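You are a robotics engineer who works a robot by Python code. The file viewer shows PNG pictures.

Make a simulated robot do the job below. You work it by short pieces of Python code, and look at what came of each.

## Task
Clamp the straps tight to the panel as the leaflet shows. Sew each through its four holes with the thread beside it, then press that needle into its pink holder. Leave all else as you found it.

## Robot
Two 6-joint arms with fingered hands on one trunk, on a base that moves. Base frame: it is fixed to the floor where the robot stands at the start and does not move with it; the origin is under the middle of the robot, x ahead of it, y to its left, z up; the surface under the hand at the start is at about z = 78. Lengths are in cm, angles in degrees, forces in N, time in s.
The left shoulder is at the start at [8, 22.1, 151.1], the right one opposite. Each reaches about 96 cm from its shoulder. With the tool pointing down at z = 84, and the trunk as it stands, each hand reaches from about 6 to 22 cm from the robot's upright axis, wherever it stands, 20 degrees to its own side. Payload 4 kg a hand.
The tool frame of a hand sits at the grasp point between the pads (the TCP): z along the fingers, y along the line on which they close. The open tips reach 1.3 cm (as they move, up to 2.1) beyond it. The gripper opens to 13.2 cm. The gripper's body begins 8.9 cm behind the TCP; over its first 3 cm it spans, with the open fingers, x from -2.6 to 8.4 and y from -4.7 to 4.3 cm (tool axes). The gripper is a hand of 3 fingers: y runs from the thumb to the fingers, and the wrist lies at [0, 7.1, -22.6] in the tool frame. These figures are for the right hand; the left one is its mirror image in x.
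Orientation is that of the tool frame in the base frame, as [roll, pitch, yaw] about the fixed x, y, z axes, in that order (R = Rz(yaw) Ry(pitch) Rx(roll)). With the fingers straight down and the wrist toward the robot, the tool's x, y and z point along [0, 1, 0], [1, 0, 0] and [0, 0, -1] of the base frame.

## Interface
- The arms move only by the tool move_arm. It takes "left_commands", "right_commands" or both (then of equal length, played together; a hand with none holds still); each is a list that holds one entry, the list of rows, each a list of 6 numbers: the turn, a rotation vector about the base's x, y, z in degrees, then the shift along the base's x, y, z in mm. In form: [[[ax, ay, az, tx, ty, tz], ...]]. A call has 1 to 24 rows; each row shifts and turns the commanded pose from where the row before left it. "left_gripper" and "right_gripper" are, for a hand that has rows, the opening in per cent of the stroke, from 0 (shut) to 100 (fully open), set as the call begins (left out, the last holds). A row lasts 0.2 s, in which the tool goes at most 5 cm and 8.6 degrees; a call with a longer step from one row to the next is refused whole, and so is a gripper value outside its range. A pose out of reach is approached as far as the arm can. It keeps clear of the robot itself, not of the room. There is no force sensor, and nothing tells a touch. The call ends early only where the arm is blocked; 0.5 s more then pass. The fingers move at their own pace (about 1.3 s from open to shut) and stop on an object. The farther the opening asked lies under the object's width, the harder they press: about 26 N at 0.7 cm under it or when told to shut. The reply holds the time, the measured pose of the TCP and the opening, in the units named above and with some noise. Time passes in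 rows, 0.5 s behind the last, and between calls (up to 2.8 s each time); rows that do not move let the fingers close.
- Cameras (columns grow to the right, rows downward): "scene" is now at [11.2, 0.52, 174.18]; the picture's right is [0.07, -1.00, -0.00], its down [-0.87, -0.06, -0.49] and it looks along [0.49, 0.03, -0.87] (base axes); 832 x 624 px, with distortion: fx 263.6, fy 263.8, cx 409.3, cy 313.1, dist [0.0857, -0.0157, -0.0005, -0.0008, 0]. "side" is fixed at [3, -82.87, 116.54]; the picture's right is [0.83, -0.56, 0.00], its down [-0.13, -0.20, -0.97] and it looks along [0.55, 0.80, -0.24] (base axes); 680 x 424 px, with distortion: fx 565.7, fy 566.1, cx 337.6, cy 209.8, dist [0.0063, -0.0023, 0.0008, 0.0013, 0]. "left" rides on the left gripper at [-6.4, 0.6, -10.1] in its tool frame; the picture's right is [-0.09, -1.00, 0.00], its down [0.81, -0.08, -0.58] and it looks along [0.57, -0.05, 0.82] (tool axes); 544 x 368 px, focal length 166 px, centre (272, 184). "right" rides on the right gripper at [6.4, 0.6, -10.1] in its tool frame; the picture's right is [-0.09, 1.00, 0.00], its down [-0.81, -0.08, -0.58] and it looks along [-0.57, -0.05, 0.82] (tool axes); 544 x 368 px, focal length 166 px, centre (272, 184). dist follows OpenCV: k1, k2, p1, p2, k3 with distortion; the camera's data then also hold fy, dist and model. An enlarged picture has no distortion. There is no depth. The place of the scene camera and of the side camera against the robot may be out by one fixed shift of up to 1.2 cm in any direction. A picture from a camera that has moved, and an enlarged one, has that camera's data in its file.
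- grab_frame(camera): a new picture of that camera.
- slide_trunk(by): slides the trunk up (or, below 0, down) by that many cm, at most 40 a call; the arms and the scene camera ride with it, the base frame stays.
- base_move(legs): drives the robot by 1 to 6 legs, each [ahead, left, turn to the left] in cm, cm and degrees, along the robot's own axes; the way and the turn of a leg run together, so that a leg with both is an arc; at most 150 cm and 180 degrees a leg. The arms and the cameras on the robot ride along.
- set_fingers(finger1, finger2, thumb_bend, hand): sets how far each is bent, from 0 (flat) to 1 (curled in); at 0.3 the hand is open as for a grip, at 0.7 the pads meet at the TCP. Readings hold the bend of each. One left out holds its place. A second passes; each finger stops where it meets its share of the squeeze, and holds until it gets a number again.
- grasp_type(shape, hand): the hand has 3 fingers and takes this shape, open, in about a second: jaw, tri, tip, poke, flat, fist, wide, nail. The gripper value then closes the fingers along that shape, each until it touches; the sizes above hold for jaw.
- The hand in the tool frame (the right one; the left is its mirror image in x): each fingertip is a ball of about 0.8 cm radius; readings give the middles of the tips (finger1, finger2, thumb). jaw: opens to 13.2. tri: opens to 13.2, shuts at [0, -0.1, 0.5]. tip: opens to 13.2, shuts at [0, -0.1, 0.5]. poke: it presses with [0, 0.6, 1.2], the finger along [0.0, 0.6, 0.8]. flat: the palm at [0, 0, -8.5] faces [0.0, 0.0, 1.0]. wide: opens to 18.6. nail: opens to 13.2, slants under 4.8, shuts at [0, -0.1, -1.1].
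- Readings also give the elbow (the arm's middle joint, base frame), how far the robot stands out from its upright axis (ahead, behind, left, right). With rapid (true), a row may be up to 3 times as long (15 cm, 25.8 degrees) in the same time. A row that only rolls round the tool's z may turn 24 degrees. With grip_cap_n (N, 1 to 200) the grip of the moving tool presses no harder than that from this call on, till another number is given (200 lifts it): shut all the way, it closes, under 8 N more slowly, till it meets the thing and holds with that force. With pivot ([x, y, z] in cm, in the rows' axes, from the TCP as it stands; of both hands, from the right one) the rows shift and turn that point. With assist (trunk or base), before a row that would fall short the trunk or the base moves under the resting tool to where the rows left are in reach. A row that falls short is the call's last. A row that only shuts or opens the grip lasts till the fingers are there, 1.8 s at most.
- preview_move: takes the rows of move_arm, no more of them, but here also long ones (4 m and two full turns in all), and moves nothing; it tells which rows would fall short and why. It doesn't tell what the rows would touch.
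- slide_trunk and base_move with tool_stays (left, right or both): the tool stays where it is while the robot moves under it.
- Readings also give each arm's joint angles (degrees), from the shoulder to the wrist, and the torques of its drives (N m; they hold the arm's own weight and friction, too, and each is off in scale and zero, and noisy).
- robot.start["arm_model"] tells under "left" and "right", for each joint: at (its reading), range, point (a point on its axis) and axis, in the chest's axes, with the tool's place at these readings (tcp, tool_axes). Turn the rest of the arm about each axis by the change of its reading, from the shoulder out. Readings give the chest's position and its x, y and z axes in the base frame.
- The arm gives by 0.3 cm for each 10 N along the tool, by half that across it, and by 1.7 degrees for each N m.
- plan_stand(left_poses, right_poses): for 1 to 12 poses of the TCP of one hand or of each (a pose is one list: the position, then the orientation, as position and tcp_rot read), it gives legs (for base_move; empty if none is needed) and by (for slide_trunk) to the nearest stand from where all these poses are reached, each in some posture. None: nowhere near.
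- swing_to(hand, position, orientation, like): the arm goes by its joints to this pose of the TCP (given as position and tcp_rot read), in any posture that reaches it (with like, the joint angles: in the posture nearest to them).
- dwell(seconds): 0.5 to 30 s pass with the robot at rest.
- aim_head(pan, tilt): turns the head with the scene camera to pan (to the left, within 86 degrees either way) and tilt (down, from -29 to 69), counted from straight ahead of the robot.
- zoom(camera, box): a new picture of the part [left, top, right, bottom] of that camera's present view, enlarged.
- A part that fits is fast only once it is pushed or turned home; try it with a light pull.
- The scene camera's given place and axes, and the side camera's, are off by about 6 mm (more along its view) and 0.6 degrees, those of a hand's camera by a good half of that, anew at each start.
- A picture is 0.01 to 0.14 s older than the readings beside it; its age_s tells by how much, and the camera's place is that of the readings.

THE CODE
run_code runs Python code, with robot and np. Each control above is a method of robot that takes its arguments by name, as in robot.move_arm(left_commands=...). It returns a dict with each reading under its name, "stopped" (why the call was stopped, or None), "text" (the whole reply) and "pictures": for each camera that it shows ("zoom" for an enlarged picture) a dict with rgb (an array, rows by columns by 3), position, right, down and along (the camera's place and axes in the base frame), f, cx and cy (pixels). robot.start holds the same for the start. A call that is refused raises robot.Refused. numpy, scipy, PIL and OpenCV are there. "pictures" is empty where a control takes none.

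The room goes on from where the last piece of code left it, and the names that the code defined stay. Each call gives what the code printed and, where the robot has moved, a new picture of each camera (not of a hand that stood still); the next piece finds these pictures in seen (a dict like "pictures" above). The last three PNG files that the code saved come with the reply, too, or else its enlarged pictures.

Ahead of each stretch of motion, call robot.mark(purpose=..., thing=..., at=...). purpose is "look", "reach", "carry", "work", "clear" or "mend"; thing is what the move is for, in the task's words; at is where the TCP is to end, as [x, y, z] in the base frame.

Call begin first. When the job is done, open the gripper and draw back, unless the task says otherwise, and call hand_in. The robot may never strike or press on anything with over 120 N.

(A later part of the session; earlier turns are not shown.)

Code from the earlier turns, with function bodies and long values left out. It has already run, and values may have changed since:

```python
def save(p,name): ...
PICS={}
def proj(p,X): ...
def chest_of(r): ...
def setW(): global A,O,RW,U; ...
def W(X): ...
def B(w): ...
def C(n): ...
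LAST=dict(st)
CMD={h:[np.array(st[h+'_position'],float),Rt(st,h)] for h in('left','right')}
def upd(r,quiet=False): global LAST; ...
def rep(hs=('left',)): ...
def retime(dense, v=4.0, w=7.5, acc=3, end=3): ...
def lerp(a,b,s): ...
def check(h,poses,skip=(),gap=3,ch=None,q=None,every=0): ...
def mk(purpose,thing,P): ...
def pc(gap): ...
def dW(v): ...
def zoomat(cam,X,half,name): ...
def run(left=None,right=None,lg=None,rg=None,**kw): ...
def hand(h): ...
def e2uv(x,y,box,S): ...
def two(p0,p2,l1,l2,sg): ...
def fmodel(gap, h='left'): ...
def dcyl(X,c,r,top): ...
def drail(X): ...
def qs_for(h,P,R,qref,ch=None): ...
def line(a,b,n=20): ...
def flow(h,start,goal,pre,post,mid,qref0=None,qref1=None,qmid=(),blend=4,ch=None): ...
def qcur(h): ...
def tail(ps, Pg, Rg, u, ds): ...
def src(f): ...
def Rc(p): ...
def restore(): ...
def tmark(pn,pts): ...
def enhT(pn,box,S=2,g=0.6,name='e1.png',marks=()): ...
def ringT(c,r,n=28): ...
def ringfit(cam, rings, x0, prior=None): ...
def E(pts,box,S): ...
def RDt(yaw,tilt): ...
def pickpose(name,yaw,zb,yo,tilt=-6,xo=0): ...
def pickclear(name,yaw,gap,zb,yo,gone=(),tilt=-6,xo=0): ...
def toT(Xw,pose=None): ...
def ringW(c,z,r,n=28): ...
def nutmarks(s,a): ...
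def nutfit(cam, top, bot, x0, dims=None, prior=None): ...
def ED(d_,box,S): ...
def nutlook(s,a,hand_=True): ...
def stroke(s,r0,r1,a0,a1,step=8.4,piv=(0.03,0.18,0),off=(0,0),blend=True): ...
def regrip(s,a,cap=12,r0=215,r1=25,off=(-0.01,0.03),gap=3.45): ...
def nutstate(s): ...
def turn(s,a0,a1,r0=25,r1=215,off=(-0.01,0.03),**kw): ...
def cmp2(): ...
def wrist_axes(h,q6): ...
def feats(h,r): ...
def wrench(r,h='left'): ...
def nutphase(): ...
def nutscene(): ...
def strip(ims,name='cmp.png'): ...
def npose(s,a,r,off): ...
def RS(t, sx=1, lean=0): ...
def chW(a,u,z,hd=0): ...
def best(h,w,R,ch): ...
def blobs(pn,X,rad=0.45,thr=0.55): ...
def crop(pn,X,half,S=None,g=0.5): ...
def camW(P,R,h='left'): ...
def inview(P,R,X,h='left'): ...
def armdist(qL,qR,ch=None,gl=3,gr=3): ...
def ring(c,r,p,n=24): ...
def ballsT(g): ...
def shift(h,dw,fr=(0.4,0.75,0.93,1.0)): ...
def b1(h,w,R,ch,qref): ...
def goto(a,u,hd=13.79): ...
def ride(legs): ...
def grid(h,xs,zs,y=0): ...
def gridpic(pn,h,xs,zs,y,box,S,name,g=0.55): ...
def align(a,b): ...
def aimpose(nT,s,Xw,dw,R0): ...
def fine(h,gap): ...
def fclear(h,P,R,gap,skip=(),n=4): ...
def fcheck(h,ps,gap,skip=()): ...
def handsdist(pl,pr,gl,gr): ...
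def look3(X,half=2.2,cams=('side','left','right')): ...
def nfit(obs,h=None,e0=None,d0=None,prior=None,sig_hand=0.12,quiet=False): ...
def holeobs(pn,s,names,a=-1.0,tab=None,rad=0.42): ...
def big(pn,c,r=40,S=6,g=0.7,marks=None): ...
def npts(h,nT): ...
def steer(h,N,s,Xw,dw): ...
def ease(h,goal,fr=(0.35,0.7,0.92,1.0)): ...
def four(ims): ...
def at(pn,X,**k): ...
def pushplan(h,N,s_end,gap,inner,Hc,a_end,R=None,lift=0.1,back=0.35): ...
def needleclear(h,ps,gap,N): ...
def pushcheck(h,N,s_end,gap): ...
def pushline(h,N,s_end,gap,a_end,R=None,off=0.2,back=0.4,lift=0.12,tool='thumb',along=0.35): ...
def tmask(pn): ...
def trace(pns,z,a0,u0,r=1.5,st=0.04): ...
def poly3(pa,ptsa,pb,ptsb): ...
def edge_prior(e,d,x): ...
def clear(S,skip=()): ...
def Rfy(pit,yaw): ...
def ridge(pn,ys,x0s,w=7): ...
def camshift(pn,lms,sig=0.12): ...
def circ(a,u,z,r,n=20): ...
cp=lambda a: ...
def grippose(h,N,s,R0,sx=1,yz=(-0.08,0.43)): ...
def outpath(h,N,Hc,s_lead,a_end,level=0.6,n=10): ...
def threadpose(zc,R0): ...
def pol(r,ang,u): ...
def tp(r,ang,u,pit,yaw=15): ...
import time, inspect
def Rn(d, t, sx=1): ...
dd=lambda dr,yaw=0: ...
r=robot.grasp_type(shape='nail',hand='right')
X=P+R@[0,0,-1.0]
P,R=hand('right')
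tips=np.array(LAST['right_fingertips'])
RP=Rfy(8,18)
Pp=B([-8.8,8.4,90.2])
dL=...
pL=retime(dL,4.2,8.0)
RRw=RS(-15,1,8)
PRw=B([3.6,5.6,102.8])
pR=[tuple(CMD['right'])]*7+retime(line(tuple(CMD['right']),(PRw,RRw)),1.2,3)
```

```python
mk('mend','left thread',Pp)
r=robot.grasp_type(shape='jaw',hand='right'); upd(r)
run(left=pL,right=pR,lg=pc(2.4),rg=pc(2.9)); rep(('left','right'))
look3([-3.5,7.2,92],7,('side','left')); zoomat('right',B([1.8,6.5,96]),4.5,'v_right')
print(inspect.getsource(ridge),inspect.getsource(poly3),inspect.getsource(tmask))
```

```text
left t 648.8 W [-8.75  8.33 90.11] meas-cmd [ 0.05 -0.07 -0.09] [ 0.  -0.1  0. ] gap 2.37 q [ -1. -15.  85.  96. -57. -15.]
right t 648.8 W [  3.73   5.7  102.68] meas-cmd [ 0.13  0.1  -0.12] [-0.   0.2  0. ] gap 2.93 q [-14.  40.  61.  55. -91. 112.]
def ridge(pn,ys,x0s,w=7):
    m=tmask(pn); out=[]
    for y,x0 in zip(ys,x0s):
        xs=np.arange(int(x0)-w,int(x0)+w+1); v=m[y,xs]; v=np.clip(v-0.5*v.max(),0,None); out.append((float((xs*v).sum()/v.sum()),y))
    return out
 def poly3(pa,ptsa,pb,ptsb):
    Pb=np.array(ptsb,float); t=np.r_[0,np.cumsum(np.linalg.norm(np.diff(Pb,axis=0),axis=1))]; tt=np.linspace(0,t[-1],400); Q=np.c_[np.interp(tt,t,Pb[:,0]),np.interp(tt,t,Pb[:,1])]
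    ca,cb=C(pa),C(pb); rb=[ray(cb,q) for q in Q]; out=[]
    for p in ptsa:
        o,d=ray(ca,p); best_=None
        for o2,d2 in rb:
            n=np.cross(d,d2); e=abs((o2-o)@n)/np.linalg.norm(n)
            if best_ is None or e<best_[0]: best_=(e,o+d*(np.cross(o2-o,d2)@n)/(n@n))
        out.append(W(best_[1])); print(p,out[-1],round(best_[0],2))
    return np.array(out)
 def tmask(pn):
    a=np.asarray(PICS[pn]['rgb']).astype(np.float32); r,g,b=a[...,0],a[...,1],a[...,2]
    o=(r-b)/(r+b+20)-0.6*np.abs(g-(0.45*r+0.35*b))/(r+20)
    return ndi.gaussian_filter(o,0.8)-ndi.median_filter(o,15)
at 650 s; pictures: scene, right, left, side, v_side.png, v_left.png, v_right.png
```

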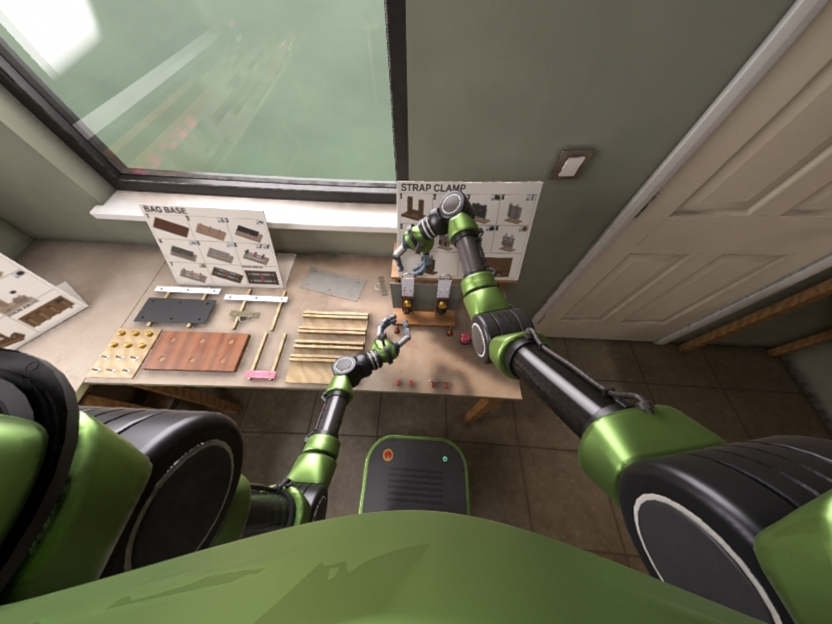

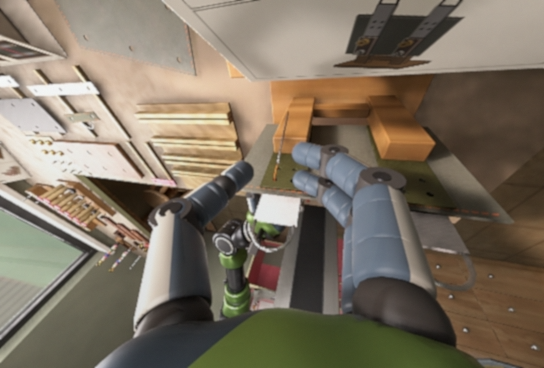

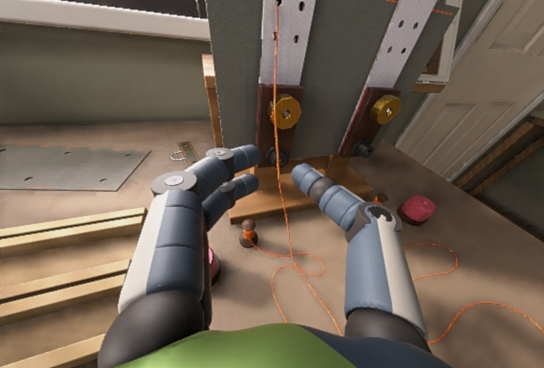

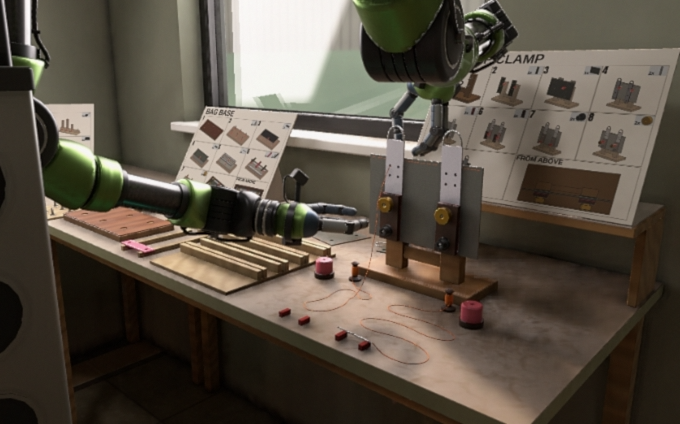

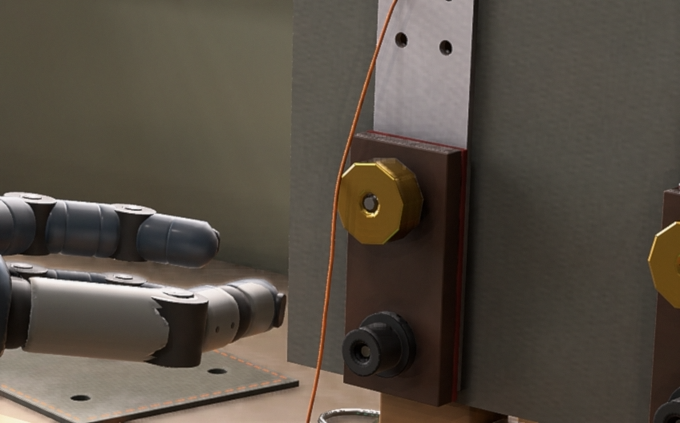

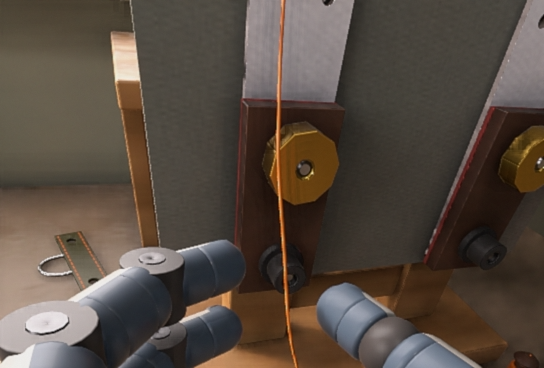

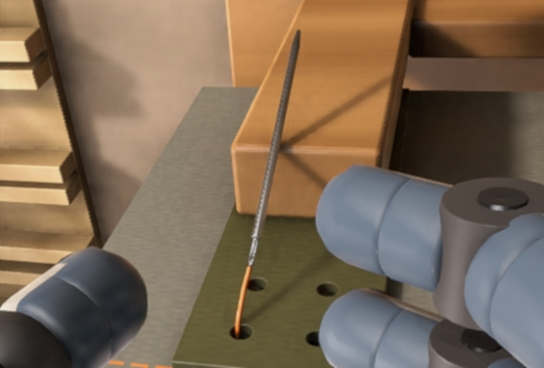

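```python
pa=ridge('v_side',[60,120,160,200,240,280,320,360,400],[376,356,344,337,333,329,324,318,312],6)
pb=ridge('v_left',[5,60,100,140,180,220,260,300,330,364],[282,279,278,278,280,282,285,287,290,296],6)
TH=poly3('v_side',pa,'v_left',pb)
Pg,Rg=threadpose(89.8,RP); print(W(Pg),RW.T@Rg[:,0]); fcheck('left',[(Pg,Rg)],2.0); print(b1('left',W(Pg),Rg,chest_of(LAST),qcur('left')))
```

```text
(373.6427537917946, 60) [-2.23  6.94 96.92] 0.0
(355.7005430817683, 120) [-2.95  7.07 95.  ] 0.0
(343.8117387406499, 160) [-3.49  7.11 93.75] 0.01
(336.55547354437164, 200) [-3.8   7.13 92.45] 0.01
(332.7406014870129, 240) [-4.15  6.98 91.19] 0.01
(328.93544440970504, 280) [-4.5   6.84 89.93] 0.01
(324.2682823989469, 320) [-4.86  6.71 88.67] 0.01
(319.67880335950105, 360) [-5.21  6.59 87.41] 0.01
(312.02692358240785, 400) [-5.69  6.5  86.17] 0.01
[-4.86  7.04 89.87] [-0.27 -0.1  -0.96]
  fine left [(0.7, 'redL', 'fing', 0), (0.9, 'nutL', 'thumb', 0), (1.0, 'capL', 'fing', 0), (1.1, 'flL', 'fing', 0), (1.6, 'sL', 'fing', 0)]
(58, [-3, -8, 80, 99, -55, -4])
at 650 s; pictures: none, as the robot has not moved
```

```python
mk('mend','left thread',Pg)
pL=retime(line(tuple(CMD['left']),(Pg,Rg)),1.6,5)
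run(left=pL,lg=pc(2.0))
run(left=[(Pg,Rg)],lg=0,grip_cap_n=12); print(LAST['left_fingertips'])
Hf=np.array([-1.0,6.73,99.2]); X0=W(Pg+Rg@[0,-0.1,0.38]); r0=np.linalg.norm(X0-Hf); th0=np.degrees(np.arctan2(Hf[0]-X0[0],Hf[2]-X0[2])); print(r0,th0)
def frontpose(r,th,u=6.9):
    d=np.array([-np.sin(np.radians(th)),0,-np.cos(np.radians(th))]); X=Hf+r*d; X[1]=u
    R=align(Rg[:,0],dW(d))@Rg; return B(X)-R@[0,-0.1,0.38],R
ps=[frontpose(r0+dr,th) for dr,th in ((0.05,th0+3),(0.15,th0+8),(0.35,th0+13),(0.6,th0+17),(0.85,th0+20),(1.1,th0+21),(1.3,th0+21))]
check('left',ps,gap=0.2); run(left=ps); rep(); print(LAST['left_fingertips'])
look3([-4.5,7.2,94],7,('side',)); zoomat('right',B([1.8,6.5,96.5]),4.5,'v_right')
```

```text
[[-1.25, 0.28, 0.74], [1.11, 0.33, 0.62], [0.07, -0.69, 0.51]]
10.042437595898242 20.59837381302893
left 7 rows; ikerr 0.0 joint margin (np.float64(47.6), 5, array([ -2., -11.,  99.,  69., -65.,  45.])) max step 18 end q [ -2. -11.  99.  69. -65.  45.] 
   clear [(0.4, 'nutL', 'tip', 0), (1.1, 'capL', 'tip', 0), (1.3, 'redL', 'tip', 0)]
Traceback (most recent call last):
  File "code305", line 10, in <module>
    check('left',ps,gap=0.2); run(left=ps); rep(); print(LAST['left_fingertips'])
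                              ~~~^^^^^^^^^
  File "code60", line 15, in run
    r=robot.move_arm(**a)
Refused: row 1 steps farther than a row can; nothing moved
at 653 s; pictures: scene, left, side
```

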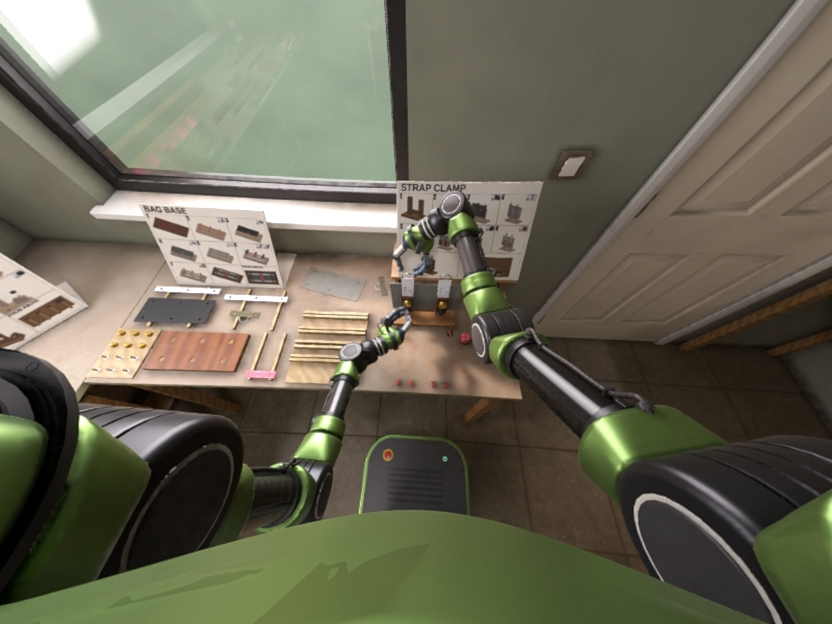

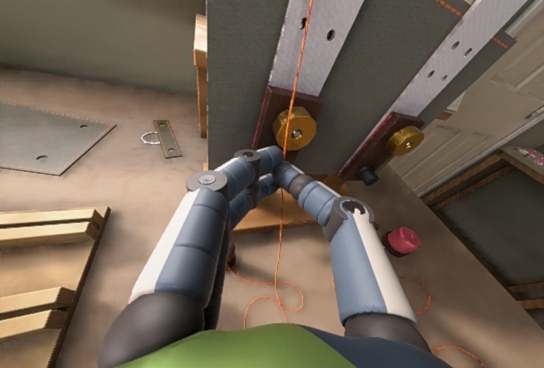

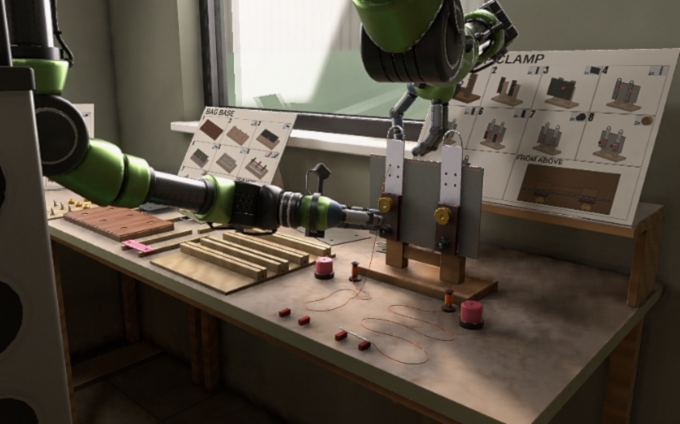

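```python
steps=((0.03,3),(0.12,8),(0.3,13),(0.55,17),(0.8,20),(1.05,21),(1.25,21))
Rend=frontpose(r0+1.3,th0+14)[1]; ps=[]
for i,(dr,dt) in enumerate(steps):
    P_,R_=frontpose(r0+dr,th0+dt); X=P_+R_@[0,-0.1,0.38]; R=lerp((Pg,Rg),(Pg,Rend),(i+0.5)/(len(steps)-0.5))[1]; ps.append((X-R@[0,-0.1,0.38],R))
check('left',ps,gap=0.2); fcheck('left',ps,0.2); run(left=ps); rep(); print(LAST['left_fingertips'])
look3([-4.5,7.2,94],7,('side',)); zoomat('right',B([1.8,6.5,96.5]),4.5,'v_right')
```

```text
left 7 rows; ikerr 0.0 joint margin (np.float64(49.1), 6, array([ -2., -13.,  98.,  73., -61.,  34.])) max step 7 end q [ -2. -13.  98.  73. -61.  34.] 
   clear [(0.5, 'nutL', 'tip', 0), (1.0, 'capL', 'tip', 0), (1.4, 'flL', 'tip', 0), (2.2, 'redL', 'tip', 1)]
  fine left [(0.5, 'nutL', 'fing', 0), (0.8, 'capL', 'fing', 0), (1.2, 'redL', 'fing', 0), (1.3, 'flL', 'fing', 0), (2.2, 'sL', 'fing', 0)]
left t 658.0 W [-8.72  7.1  90.79] meas-cmd [ 0.05 -0.02 -0.15] [-0.3  0.2  0.1] gap 0.0 q [ -3. -14.  99.  74. -61.  34.]
[[-1.24, 0.07, 0.59], [1.12, 0.12, 0.63], [0.03, -0.38, 0.44]]
at 659 s; pictures: scene, left, side, v_side.png, v_right.png
```

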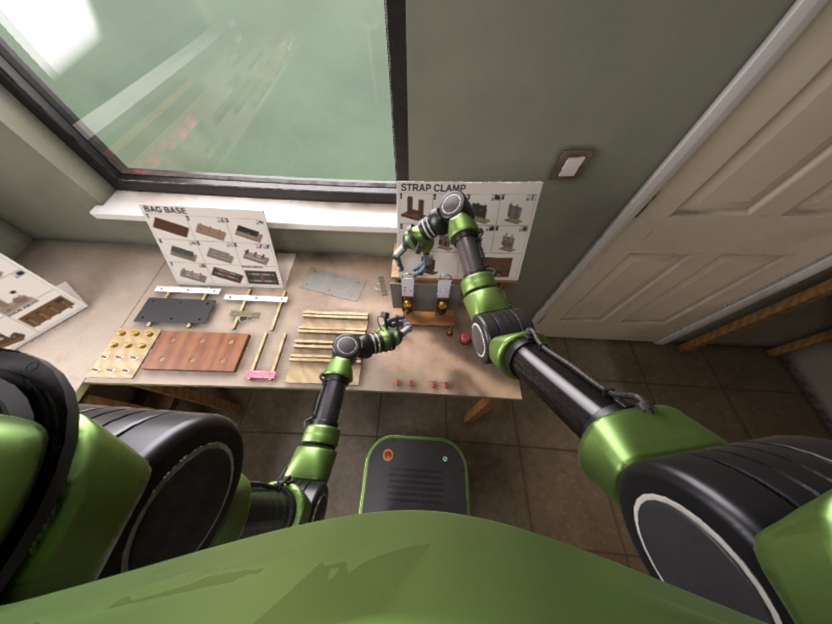

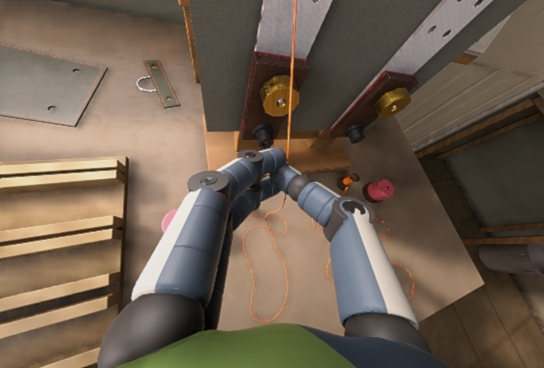

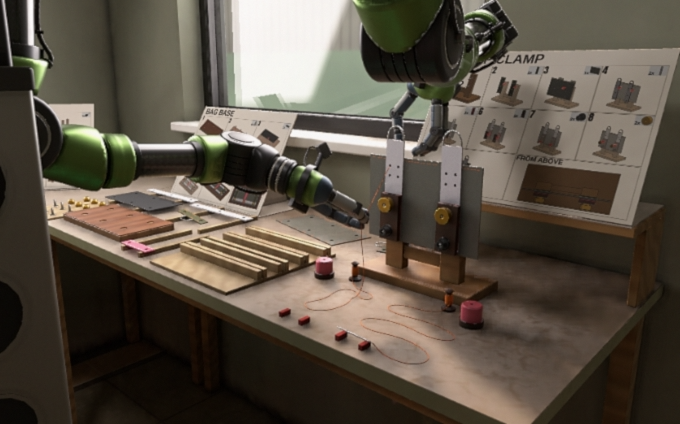

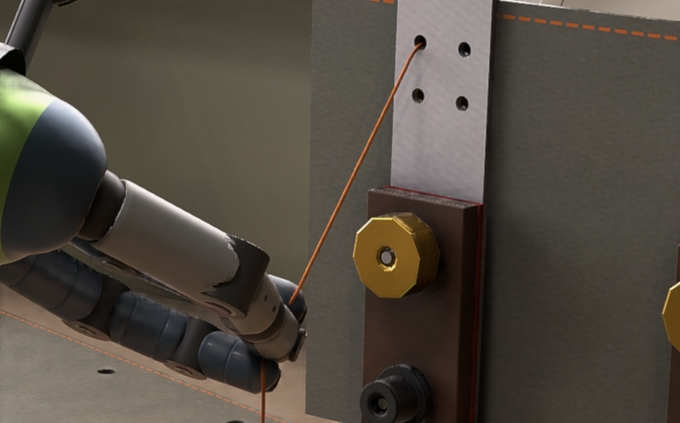

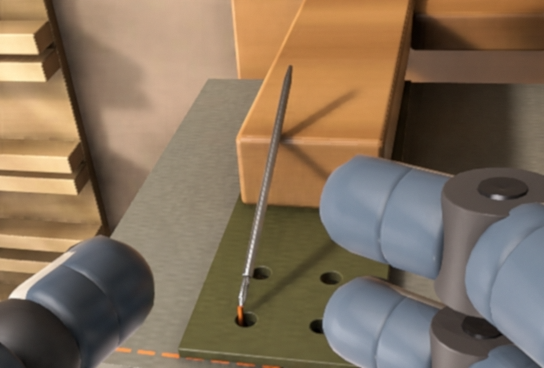

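```python
dth=dW([-np.sin(np.radians(th0+24)),0,-np.cos(np.radians(th0+24))])
P,R=CMD['left']; ps=[(P+dth*0.12*(i+1),R) for i in range(10)]
run(left=ps); rep(); print(LAST['left_fingertips'])
look3([-4.5,7.2,94],7,('side',)); zoomat('right',B([2.5,6.5,97.5]),4.5,'v_right')
```

```text
left t 663.8 W [-9.62  7.09 90.13] meas-cmd [-0.01 -0.03  0.04] [-0.1  0.1  0.2] gap 0.0 q [ -3. -15.  98.  74. -60.  33.]
[[-1.24, 0.07, 0.59], [1.12, 0.12, 0.63], [0.03, -0.38, 0.44]]
at 664 s; pictures: scene, left, side, v_side.png, v_right.png
```

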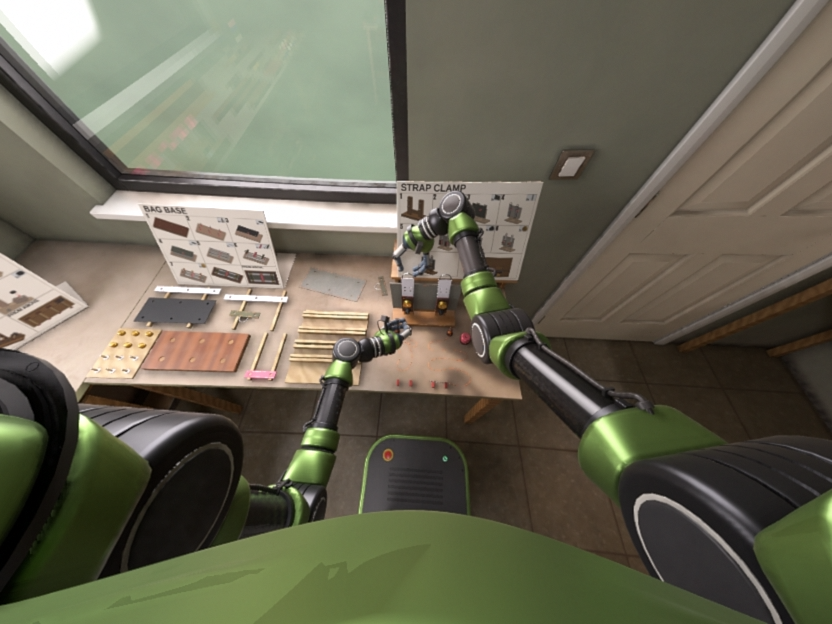

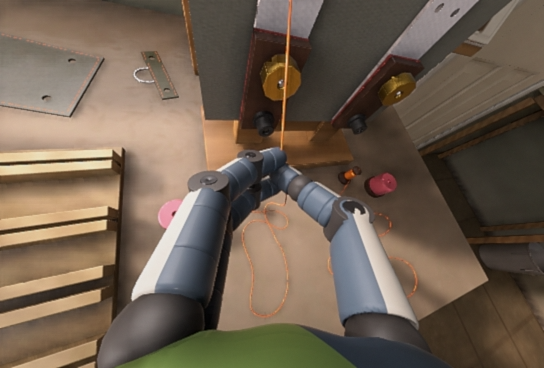

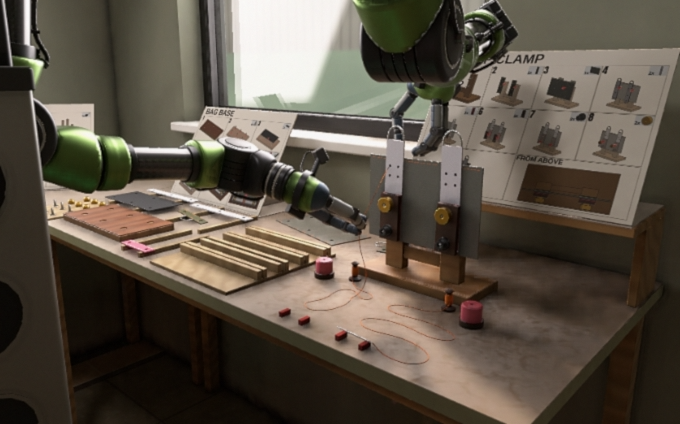

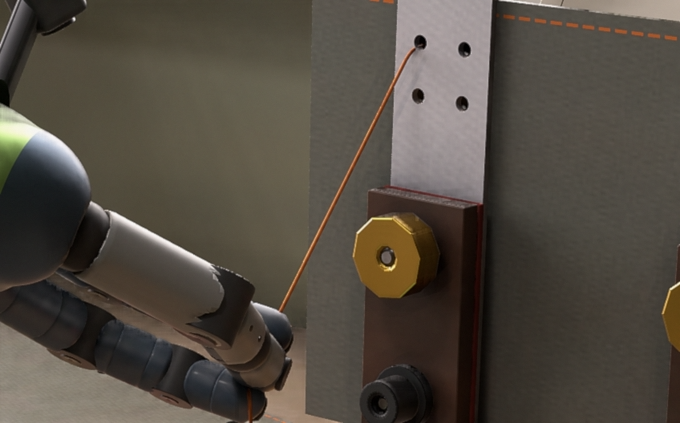

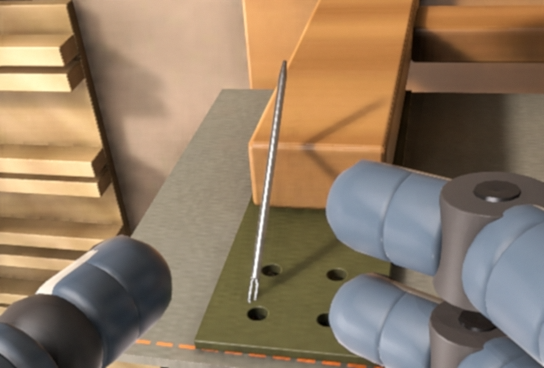

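```python
P,R=CMD['left']; X1=W(P+R@[0,-0.1,0.38]); r1=np.linalg.norm((X1-Hf)[[0,2]]); th1=np.degrees(np.arctan2(Hf[0]-X1[0],Hf[2]-X1[2])); print(r1,th1)
Rend=frontpose(r1,92)[1]; dense=[]
for f in np.linspace(0,1,40):
    rr=r1-0.75*min(1,f/0.15); th=th1+(98-th1)*max(0,(f-0.08)/0.92)
    P_,R_=frontpose(rr,th,6.9-0.15*f); X=P_+R_@[0,-0.1,0.38]; Rr=lerp((P,R),(P,Rend),max(0,(f-0.05)/0.95))[1]; dense.append((X-Rr@[0,-0.1,0.38],Rr))
dense[0]=(P,R); ps=retime(dense,1.6,7.5)
qL=check('left',ps,gap=0.2); fcheck('left',ps,0.2); print(len(ps),armdist(qL,qcur('right')),handsdist(ps[-1],tuple(CMD['right']),0.2,2.9))
run(left=ps); rep(); print(LAST['left_fingertips'])
look3([-5.5,7.2,98],7,('side',)); zoomat('right',B([2.5,6.5,97.5]),4.5,'v_right')
```

```text
12.490950922311102 41.88645199657496
left 10 rows; ikerr 0.0 joint margin (np.float64(14.0), 9, array([  -0.,    7.,  106.,   65., -101.,  113.])) max step 12 end q [  -0.    7.  106.   65. -101.  113.] 
   clear [(3.8, 'nutL', 'tip', 0), (4.5, 'capL', 'tip', 0), (4.7, 'sL', 'cam', 9), (4.9, 'flL', 'tip', 0)]
  fine left [(3.6, 'nutL', 'fing', 0), (4.3, 'capL', 'fing', 0), (4.7, 'flL', 'fing', 0), (5.0, 'redL', 'fing', 0), (5.9, 'sL', 'fing', 0)]
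10 (np.float64(6.3), 'cam', 'finger') (np.float64(7.7), 'cam', 'thumb')
left t 669.8 W [-12.62   7.16 101.03] meas-cmd [-0.    0.17 -0.12] [0.2 0.1 0. ] gap 0.0 q [  -0.    6.  107.   65. -101.  113.]
[[-1.21, 0.04, 0.48], [1.12, 0.12, 0.63], [0.03, -0.38, 0.44]]
at 670 s; pictures: scene, left, side, v_side.png, v_right.png
```

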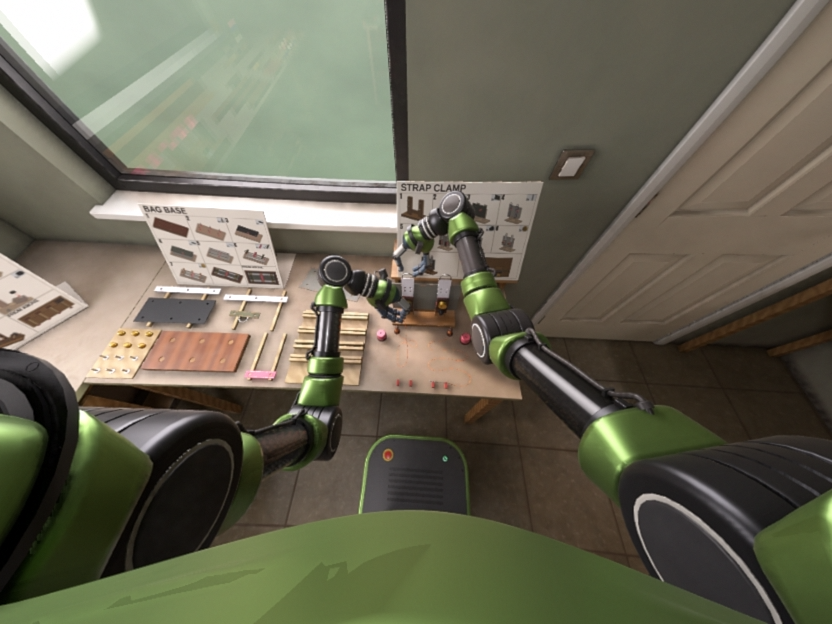

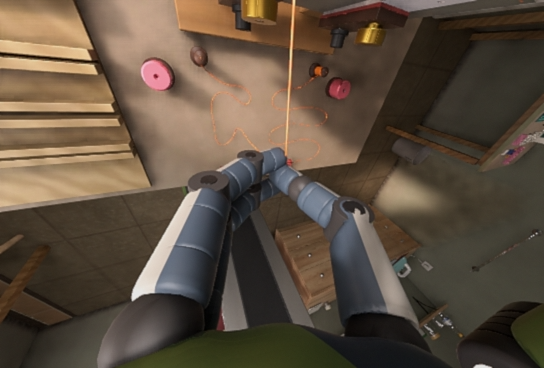

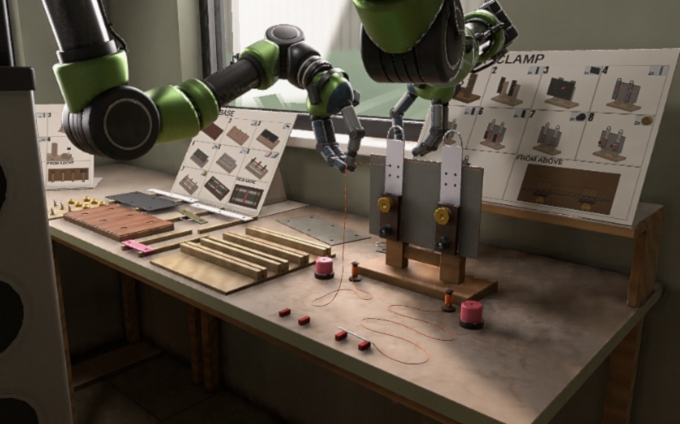

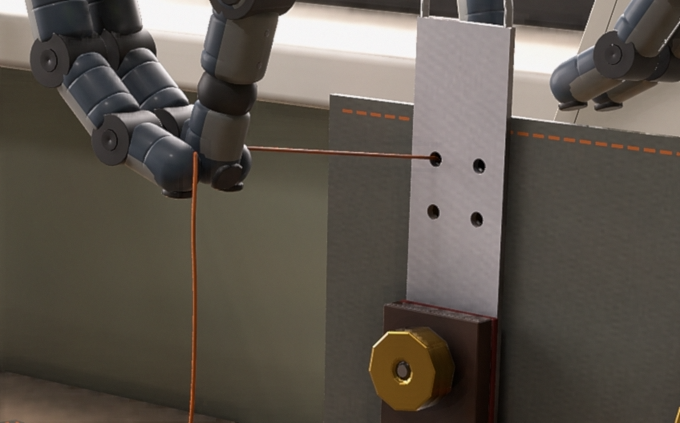

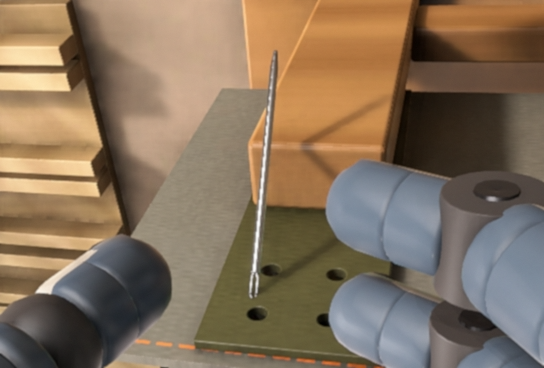

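```python
ps=shift('left',[1.1,-0.1,-0.1],(0.3,0.6,0.85,1.0))
run(left=ps); rep()
look3([-5.5,7.2,98],7,('side',)); zoomat('right',B([2.5,6.5,97.5]),4.5,'v_right'); zoomat('right',B([0,6.6,99]),1.2,'v_r2')
```

```text
left t 674.4 W [-11.57   6.88 100.89] meas-cmd [-0.06 -0.01 -0.16] [ 0.1 -0.1  0.1] gap 0.0 q [  -0.    8.  105.   65. -101.  113.]
at 675 s; pictures: scene, left, side, v_side.png, v_right.png, v_r2.png
```

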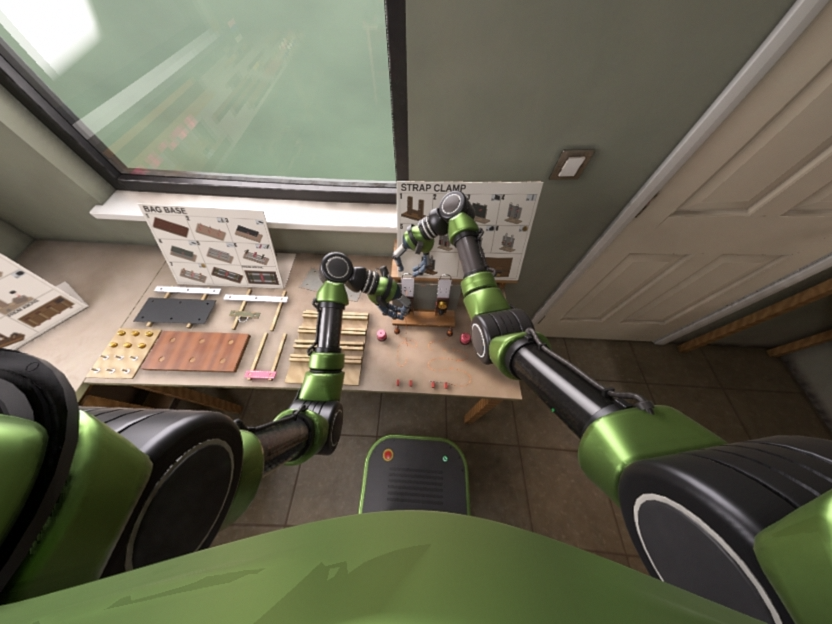

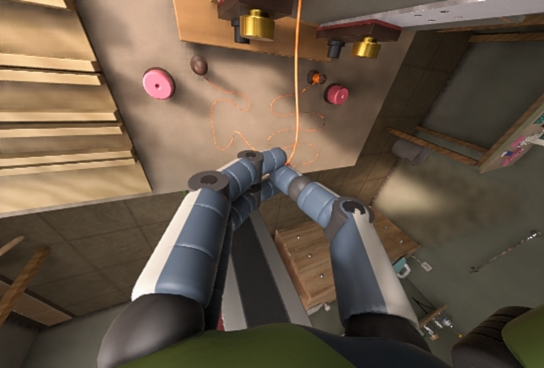

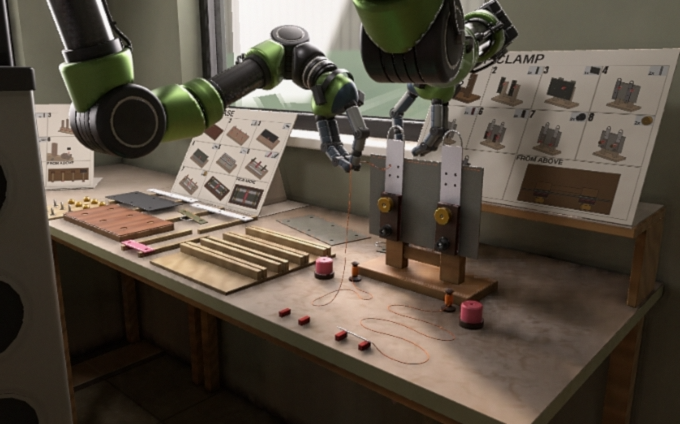

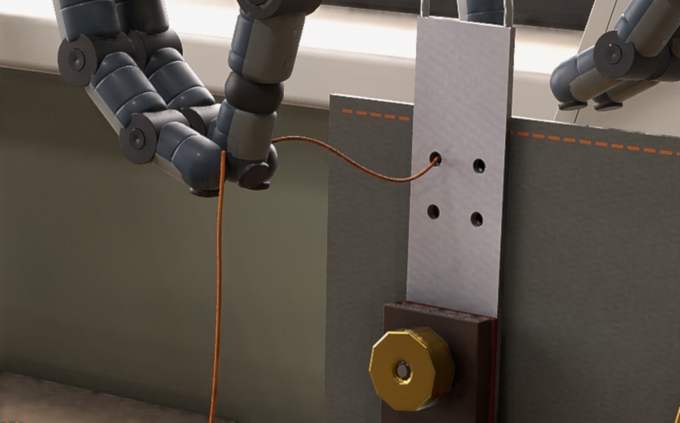

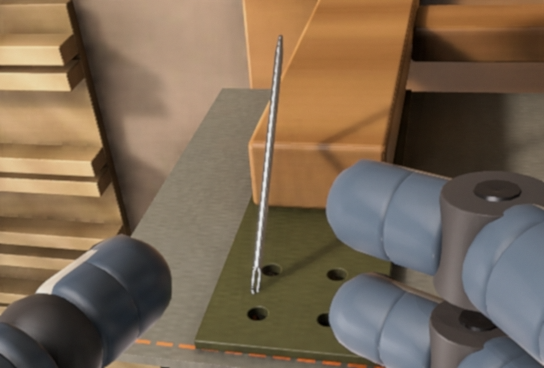

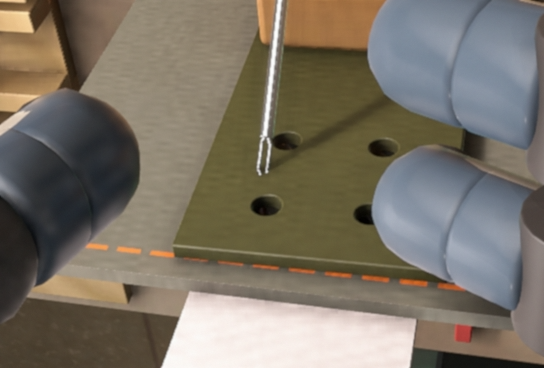

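```python
P,R=CMD['left']; ch=chest_of(LAST)
def fp(r,th,thh,t,u=6.6):
    d=np.array([-np.sin(np.radians(th)),0,-np.cos(np.radians(th))]); X=Hf+r*d; X[1]=u
    dh=dW([-np.sin(np.radians(thh)),0,-np.cos(np.radians(thh))]); R=Rn(-dh,t,-1)
    return B(X)-R@[0,-0.1,0.38],R
print('now t', np.degrees(np.arcsin(-(RW.T@R)[1,2])))
for thh in (100,110,120):
  for t in (18,30,45,60):
    g=fp(12.3,122,thh,t); b=b1('left',W(g[0]),g[1],ch,qcur('left'))
    print(thh,t,W(g[0]).round(1),b,armdist(np.array(b[1],float),qcur('right')) if b else None,fclear('left',*g,0.2,n=1))
```

```text
now t 22.70486466400022
100 18 [-11.4   6.8 106. ] (7, [-2, 16, 105, 64, -108, 127]) (np.float64(4.9), 'cam', 'palm') [(7.7, 'sL', 'cam')]
100 30 [-11.4   6.9 106. ] (11, [2, 13, 102, 74, -104, 123]) (np.float64(5.5), 'cam', 'finger') [(7.8, 'sL', 'cam')]
100 45 [-11.4   6.9 105.9] (16, [7, 10, 98, 88, -99, 118]) (np.float64(6.4), 'cam', 'finger') [(8.0, 'sL', 'cam')]
100 60 [-11.4   7.  105.8] (18, [10, 8, 91, 101, -97, 110]) (np.float64(7.3), 'cam', 'finger') [(8.3, 'sL', 'hub')]
110 18 [-11.3   6.8 106. ] (4, [-2, 20, 97, 66, -111, 133]) (np.float64(3.5), 'cam', 'finger') [(6.0, 'sL', 'cam')]
110 30 [-11.3   6.9 106. ] (10, [2, 17, 96, 76, -105, 131]) (np.float64(3.9), 'cam', 'finger') [(6.3, 'sL', 'cam')]
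110 45 [-11.4   6.9 105.9] (16, [7, 13, 93, 88, -99, 126]) (np.float64(5.2), 'cam', 'finger') [(7.0, 'sL', 'cam')]
110 60 [-11.4   7.  105.8] (20, [10, 10, 89, 100, -95, 119]) (np.float64(6.7), 'cam', 'finger') [(8.1, 'sL', 'cam')]
120 18 [-11.3   6.8 106. ] (2, [-2, 24, 88, 69, -113, 138]) (np.float64(1.5), 'cam', 'finger') [(4.3, 'sL', 'cam')]
120 30 [-11.3   6.9 106. ] (8, [2, 20, 89, 77, -107, 137]) (np.float64(2.6), 'cam', 'finger') [(5.0, 'sL', 'cam')]
120 45 [-11.3   6.9 105.9] (15, [7, 16, 88, 88, -100, 134]) (np.float64(4.7), 'cam', 'finger') [(6.3, 'sL', 'cam')]
120 60 [-11.4   7.  105.8] (21, [10, 11, 86, 99, -94, 128]) (np.float64(6.9), 'cam', 'finger') [(7.2, 'sL', 'thumb')]
at 675 s; pictures: none, as the robot has not moved
```

```python
g0=fp(11.1,121,108,42); ps=retime(line(tuple(CMD['left']),g0),1.6,7.5,end=1.5)+[fp(r_,122,108,42) for r_ in (11.4,11.65,11.85,12.05,12.2,12.35)]
check('left',ps,gap=0.2); run(left=ps); rep(); print(LAST['left_fingertips'])
look3([-5.5,7.2,102],7,('side',)); zoomat('right',B([2.5,6.5,97.5]),4.5,'v_right'); zoomat('right',B([0,6.6,99]),1.2,'v_r2')
```

```text
left 11 rows; ikerr 0.0 joint margin (np.float64(13.9), 1, array([   2.,   11.,  101.,   71., -101.,  116.])) max step 6 end q [   6.   13.   95.   85. -100.  125.] 
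   clear [(4.1, 'sL', 'cam', 0), (8.2, 'pan', 'cam', 0), (8.7, 'gL', 'tip', 2), (8.7, 'nutL', 'tip', 0)]
left t 681.0 W [-10.94   6.94 105.5 ] meas-cmd [ 0.47  0.01 -0.45] [ 0.4 -0.1  0.4] gap 0.0 q [   6.   12.   96.   85. -100.  126.]
[[-1.2, 0.16, 0.56], [1.12, 0.12, 0.63], [0.03, -0.38, 0.44]]
at 682 s; pictures: scene, left, side, v_side.png, v_right.png, v_r2.png
```

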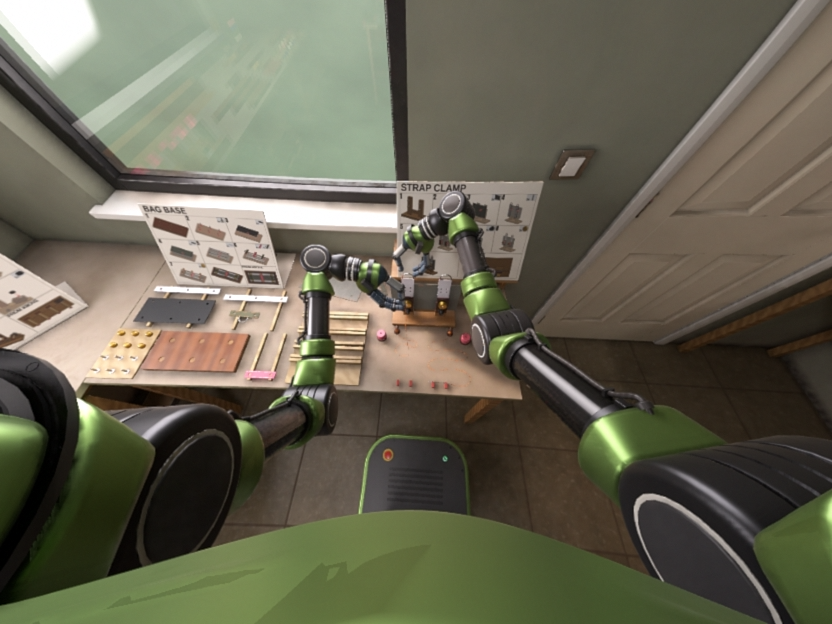

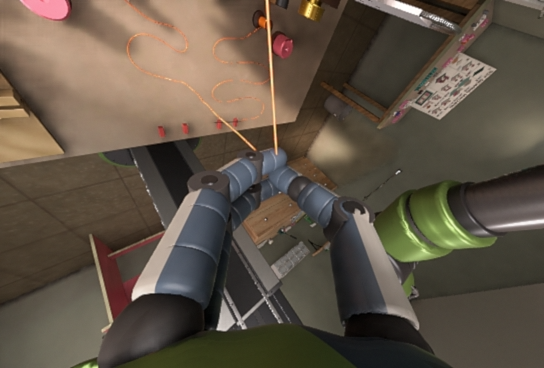

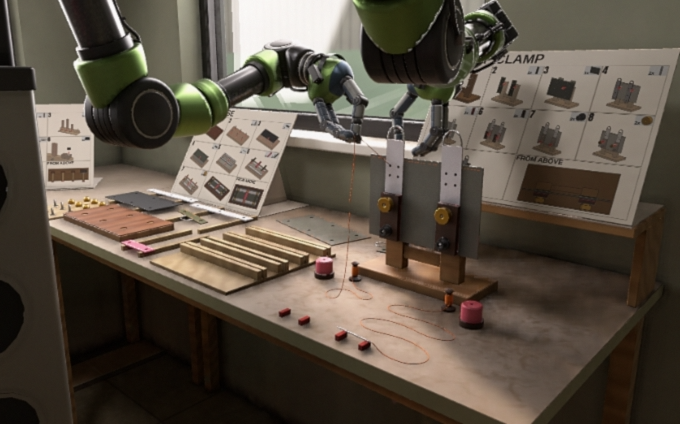

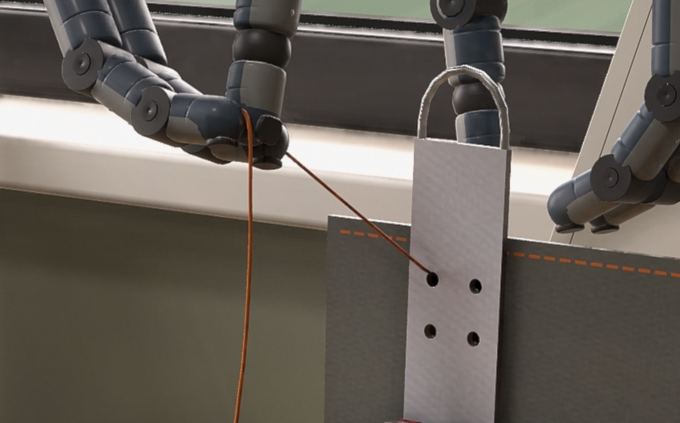

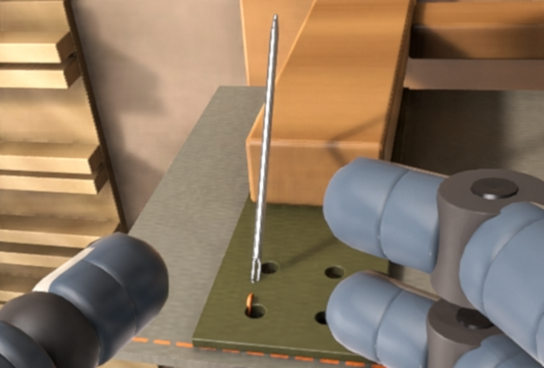

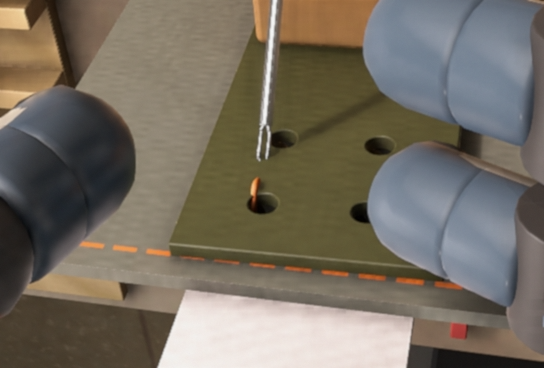

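```python
print(wrench(LAST) if 'wrench' in globals() else '')
save(PICS['v_r2'],'t_r2.png'); PICS['t_r2']=PICS['v_r2']; PICS['t_right']=PICS['v_right']; PICS['t_side']=PICS['v_side']
ps=[fp(r_,121,108,42) for r_ in (11.9,11.4,11.0,10.8)]
run(left=ps); rep(); print(LAST['left_fingertips'])
look3([-5.5,7.2,102],7,('side',)); zoomat('right',B([2.5,6.5,97.5]),4.5,'v_right'); zoomat('right',B([0,6.6,99]),1.2,'v_r2')
four([big('t_r2',(260,175)),big('v_r2',(260,175)),big('t_side',(430,275)),big('v_side',(430,275))])
```

```text
(array([14.21,  0.06]), array([0.78, 3.28, 1.05]))
left t 686.4 W [-10.25   6.86 104.74] meas-cmd [-0.06 -0.06 -0.23] [ 0.2  0.1 -0.1] gap 0.0 q [   6.   14.   93.   85. -100.  124.]
[[-1.09, 0.18, 0.6], [1.19, 0.08, 0.52], [-0.01, -0.27, 0.34]]
at 687 s; pictures: scene, left, side, v_right.png, v_r2.png, o1.png
```

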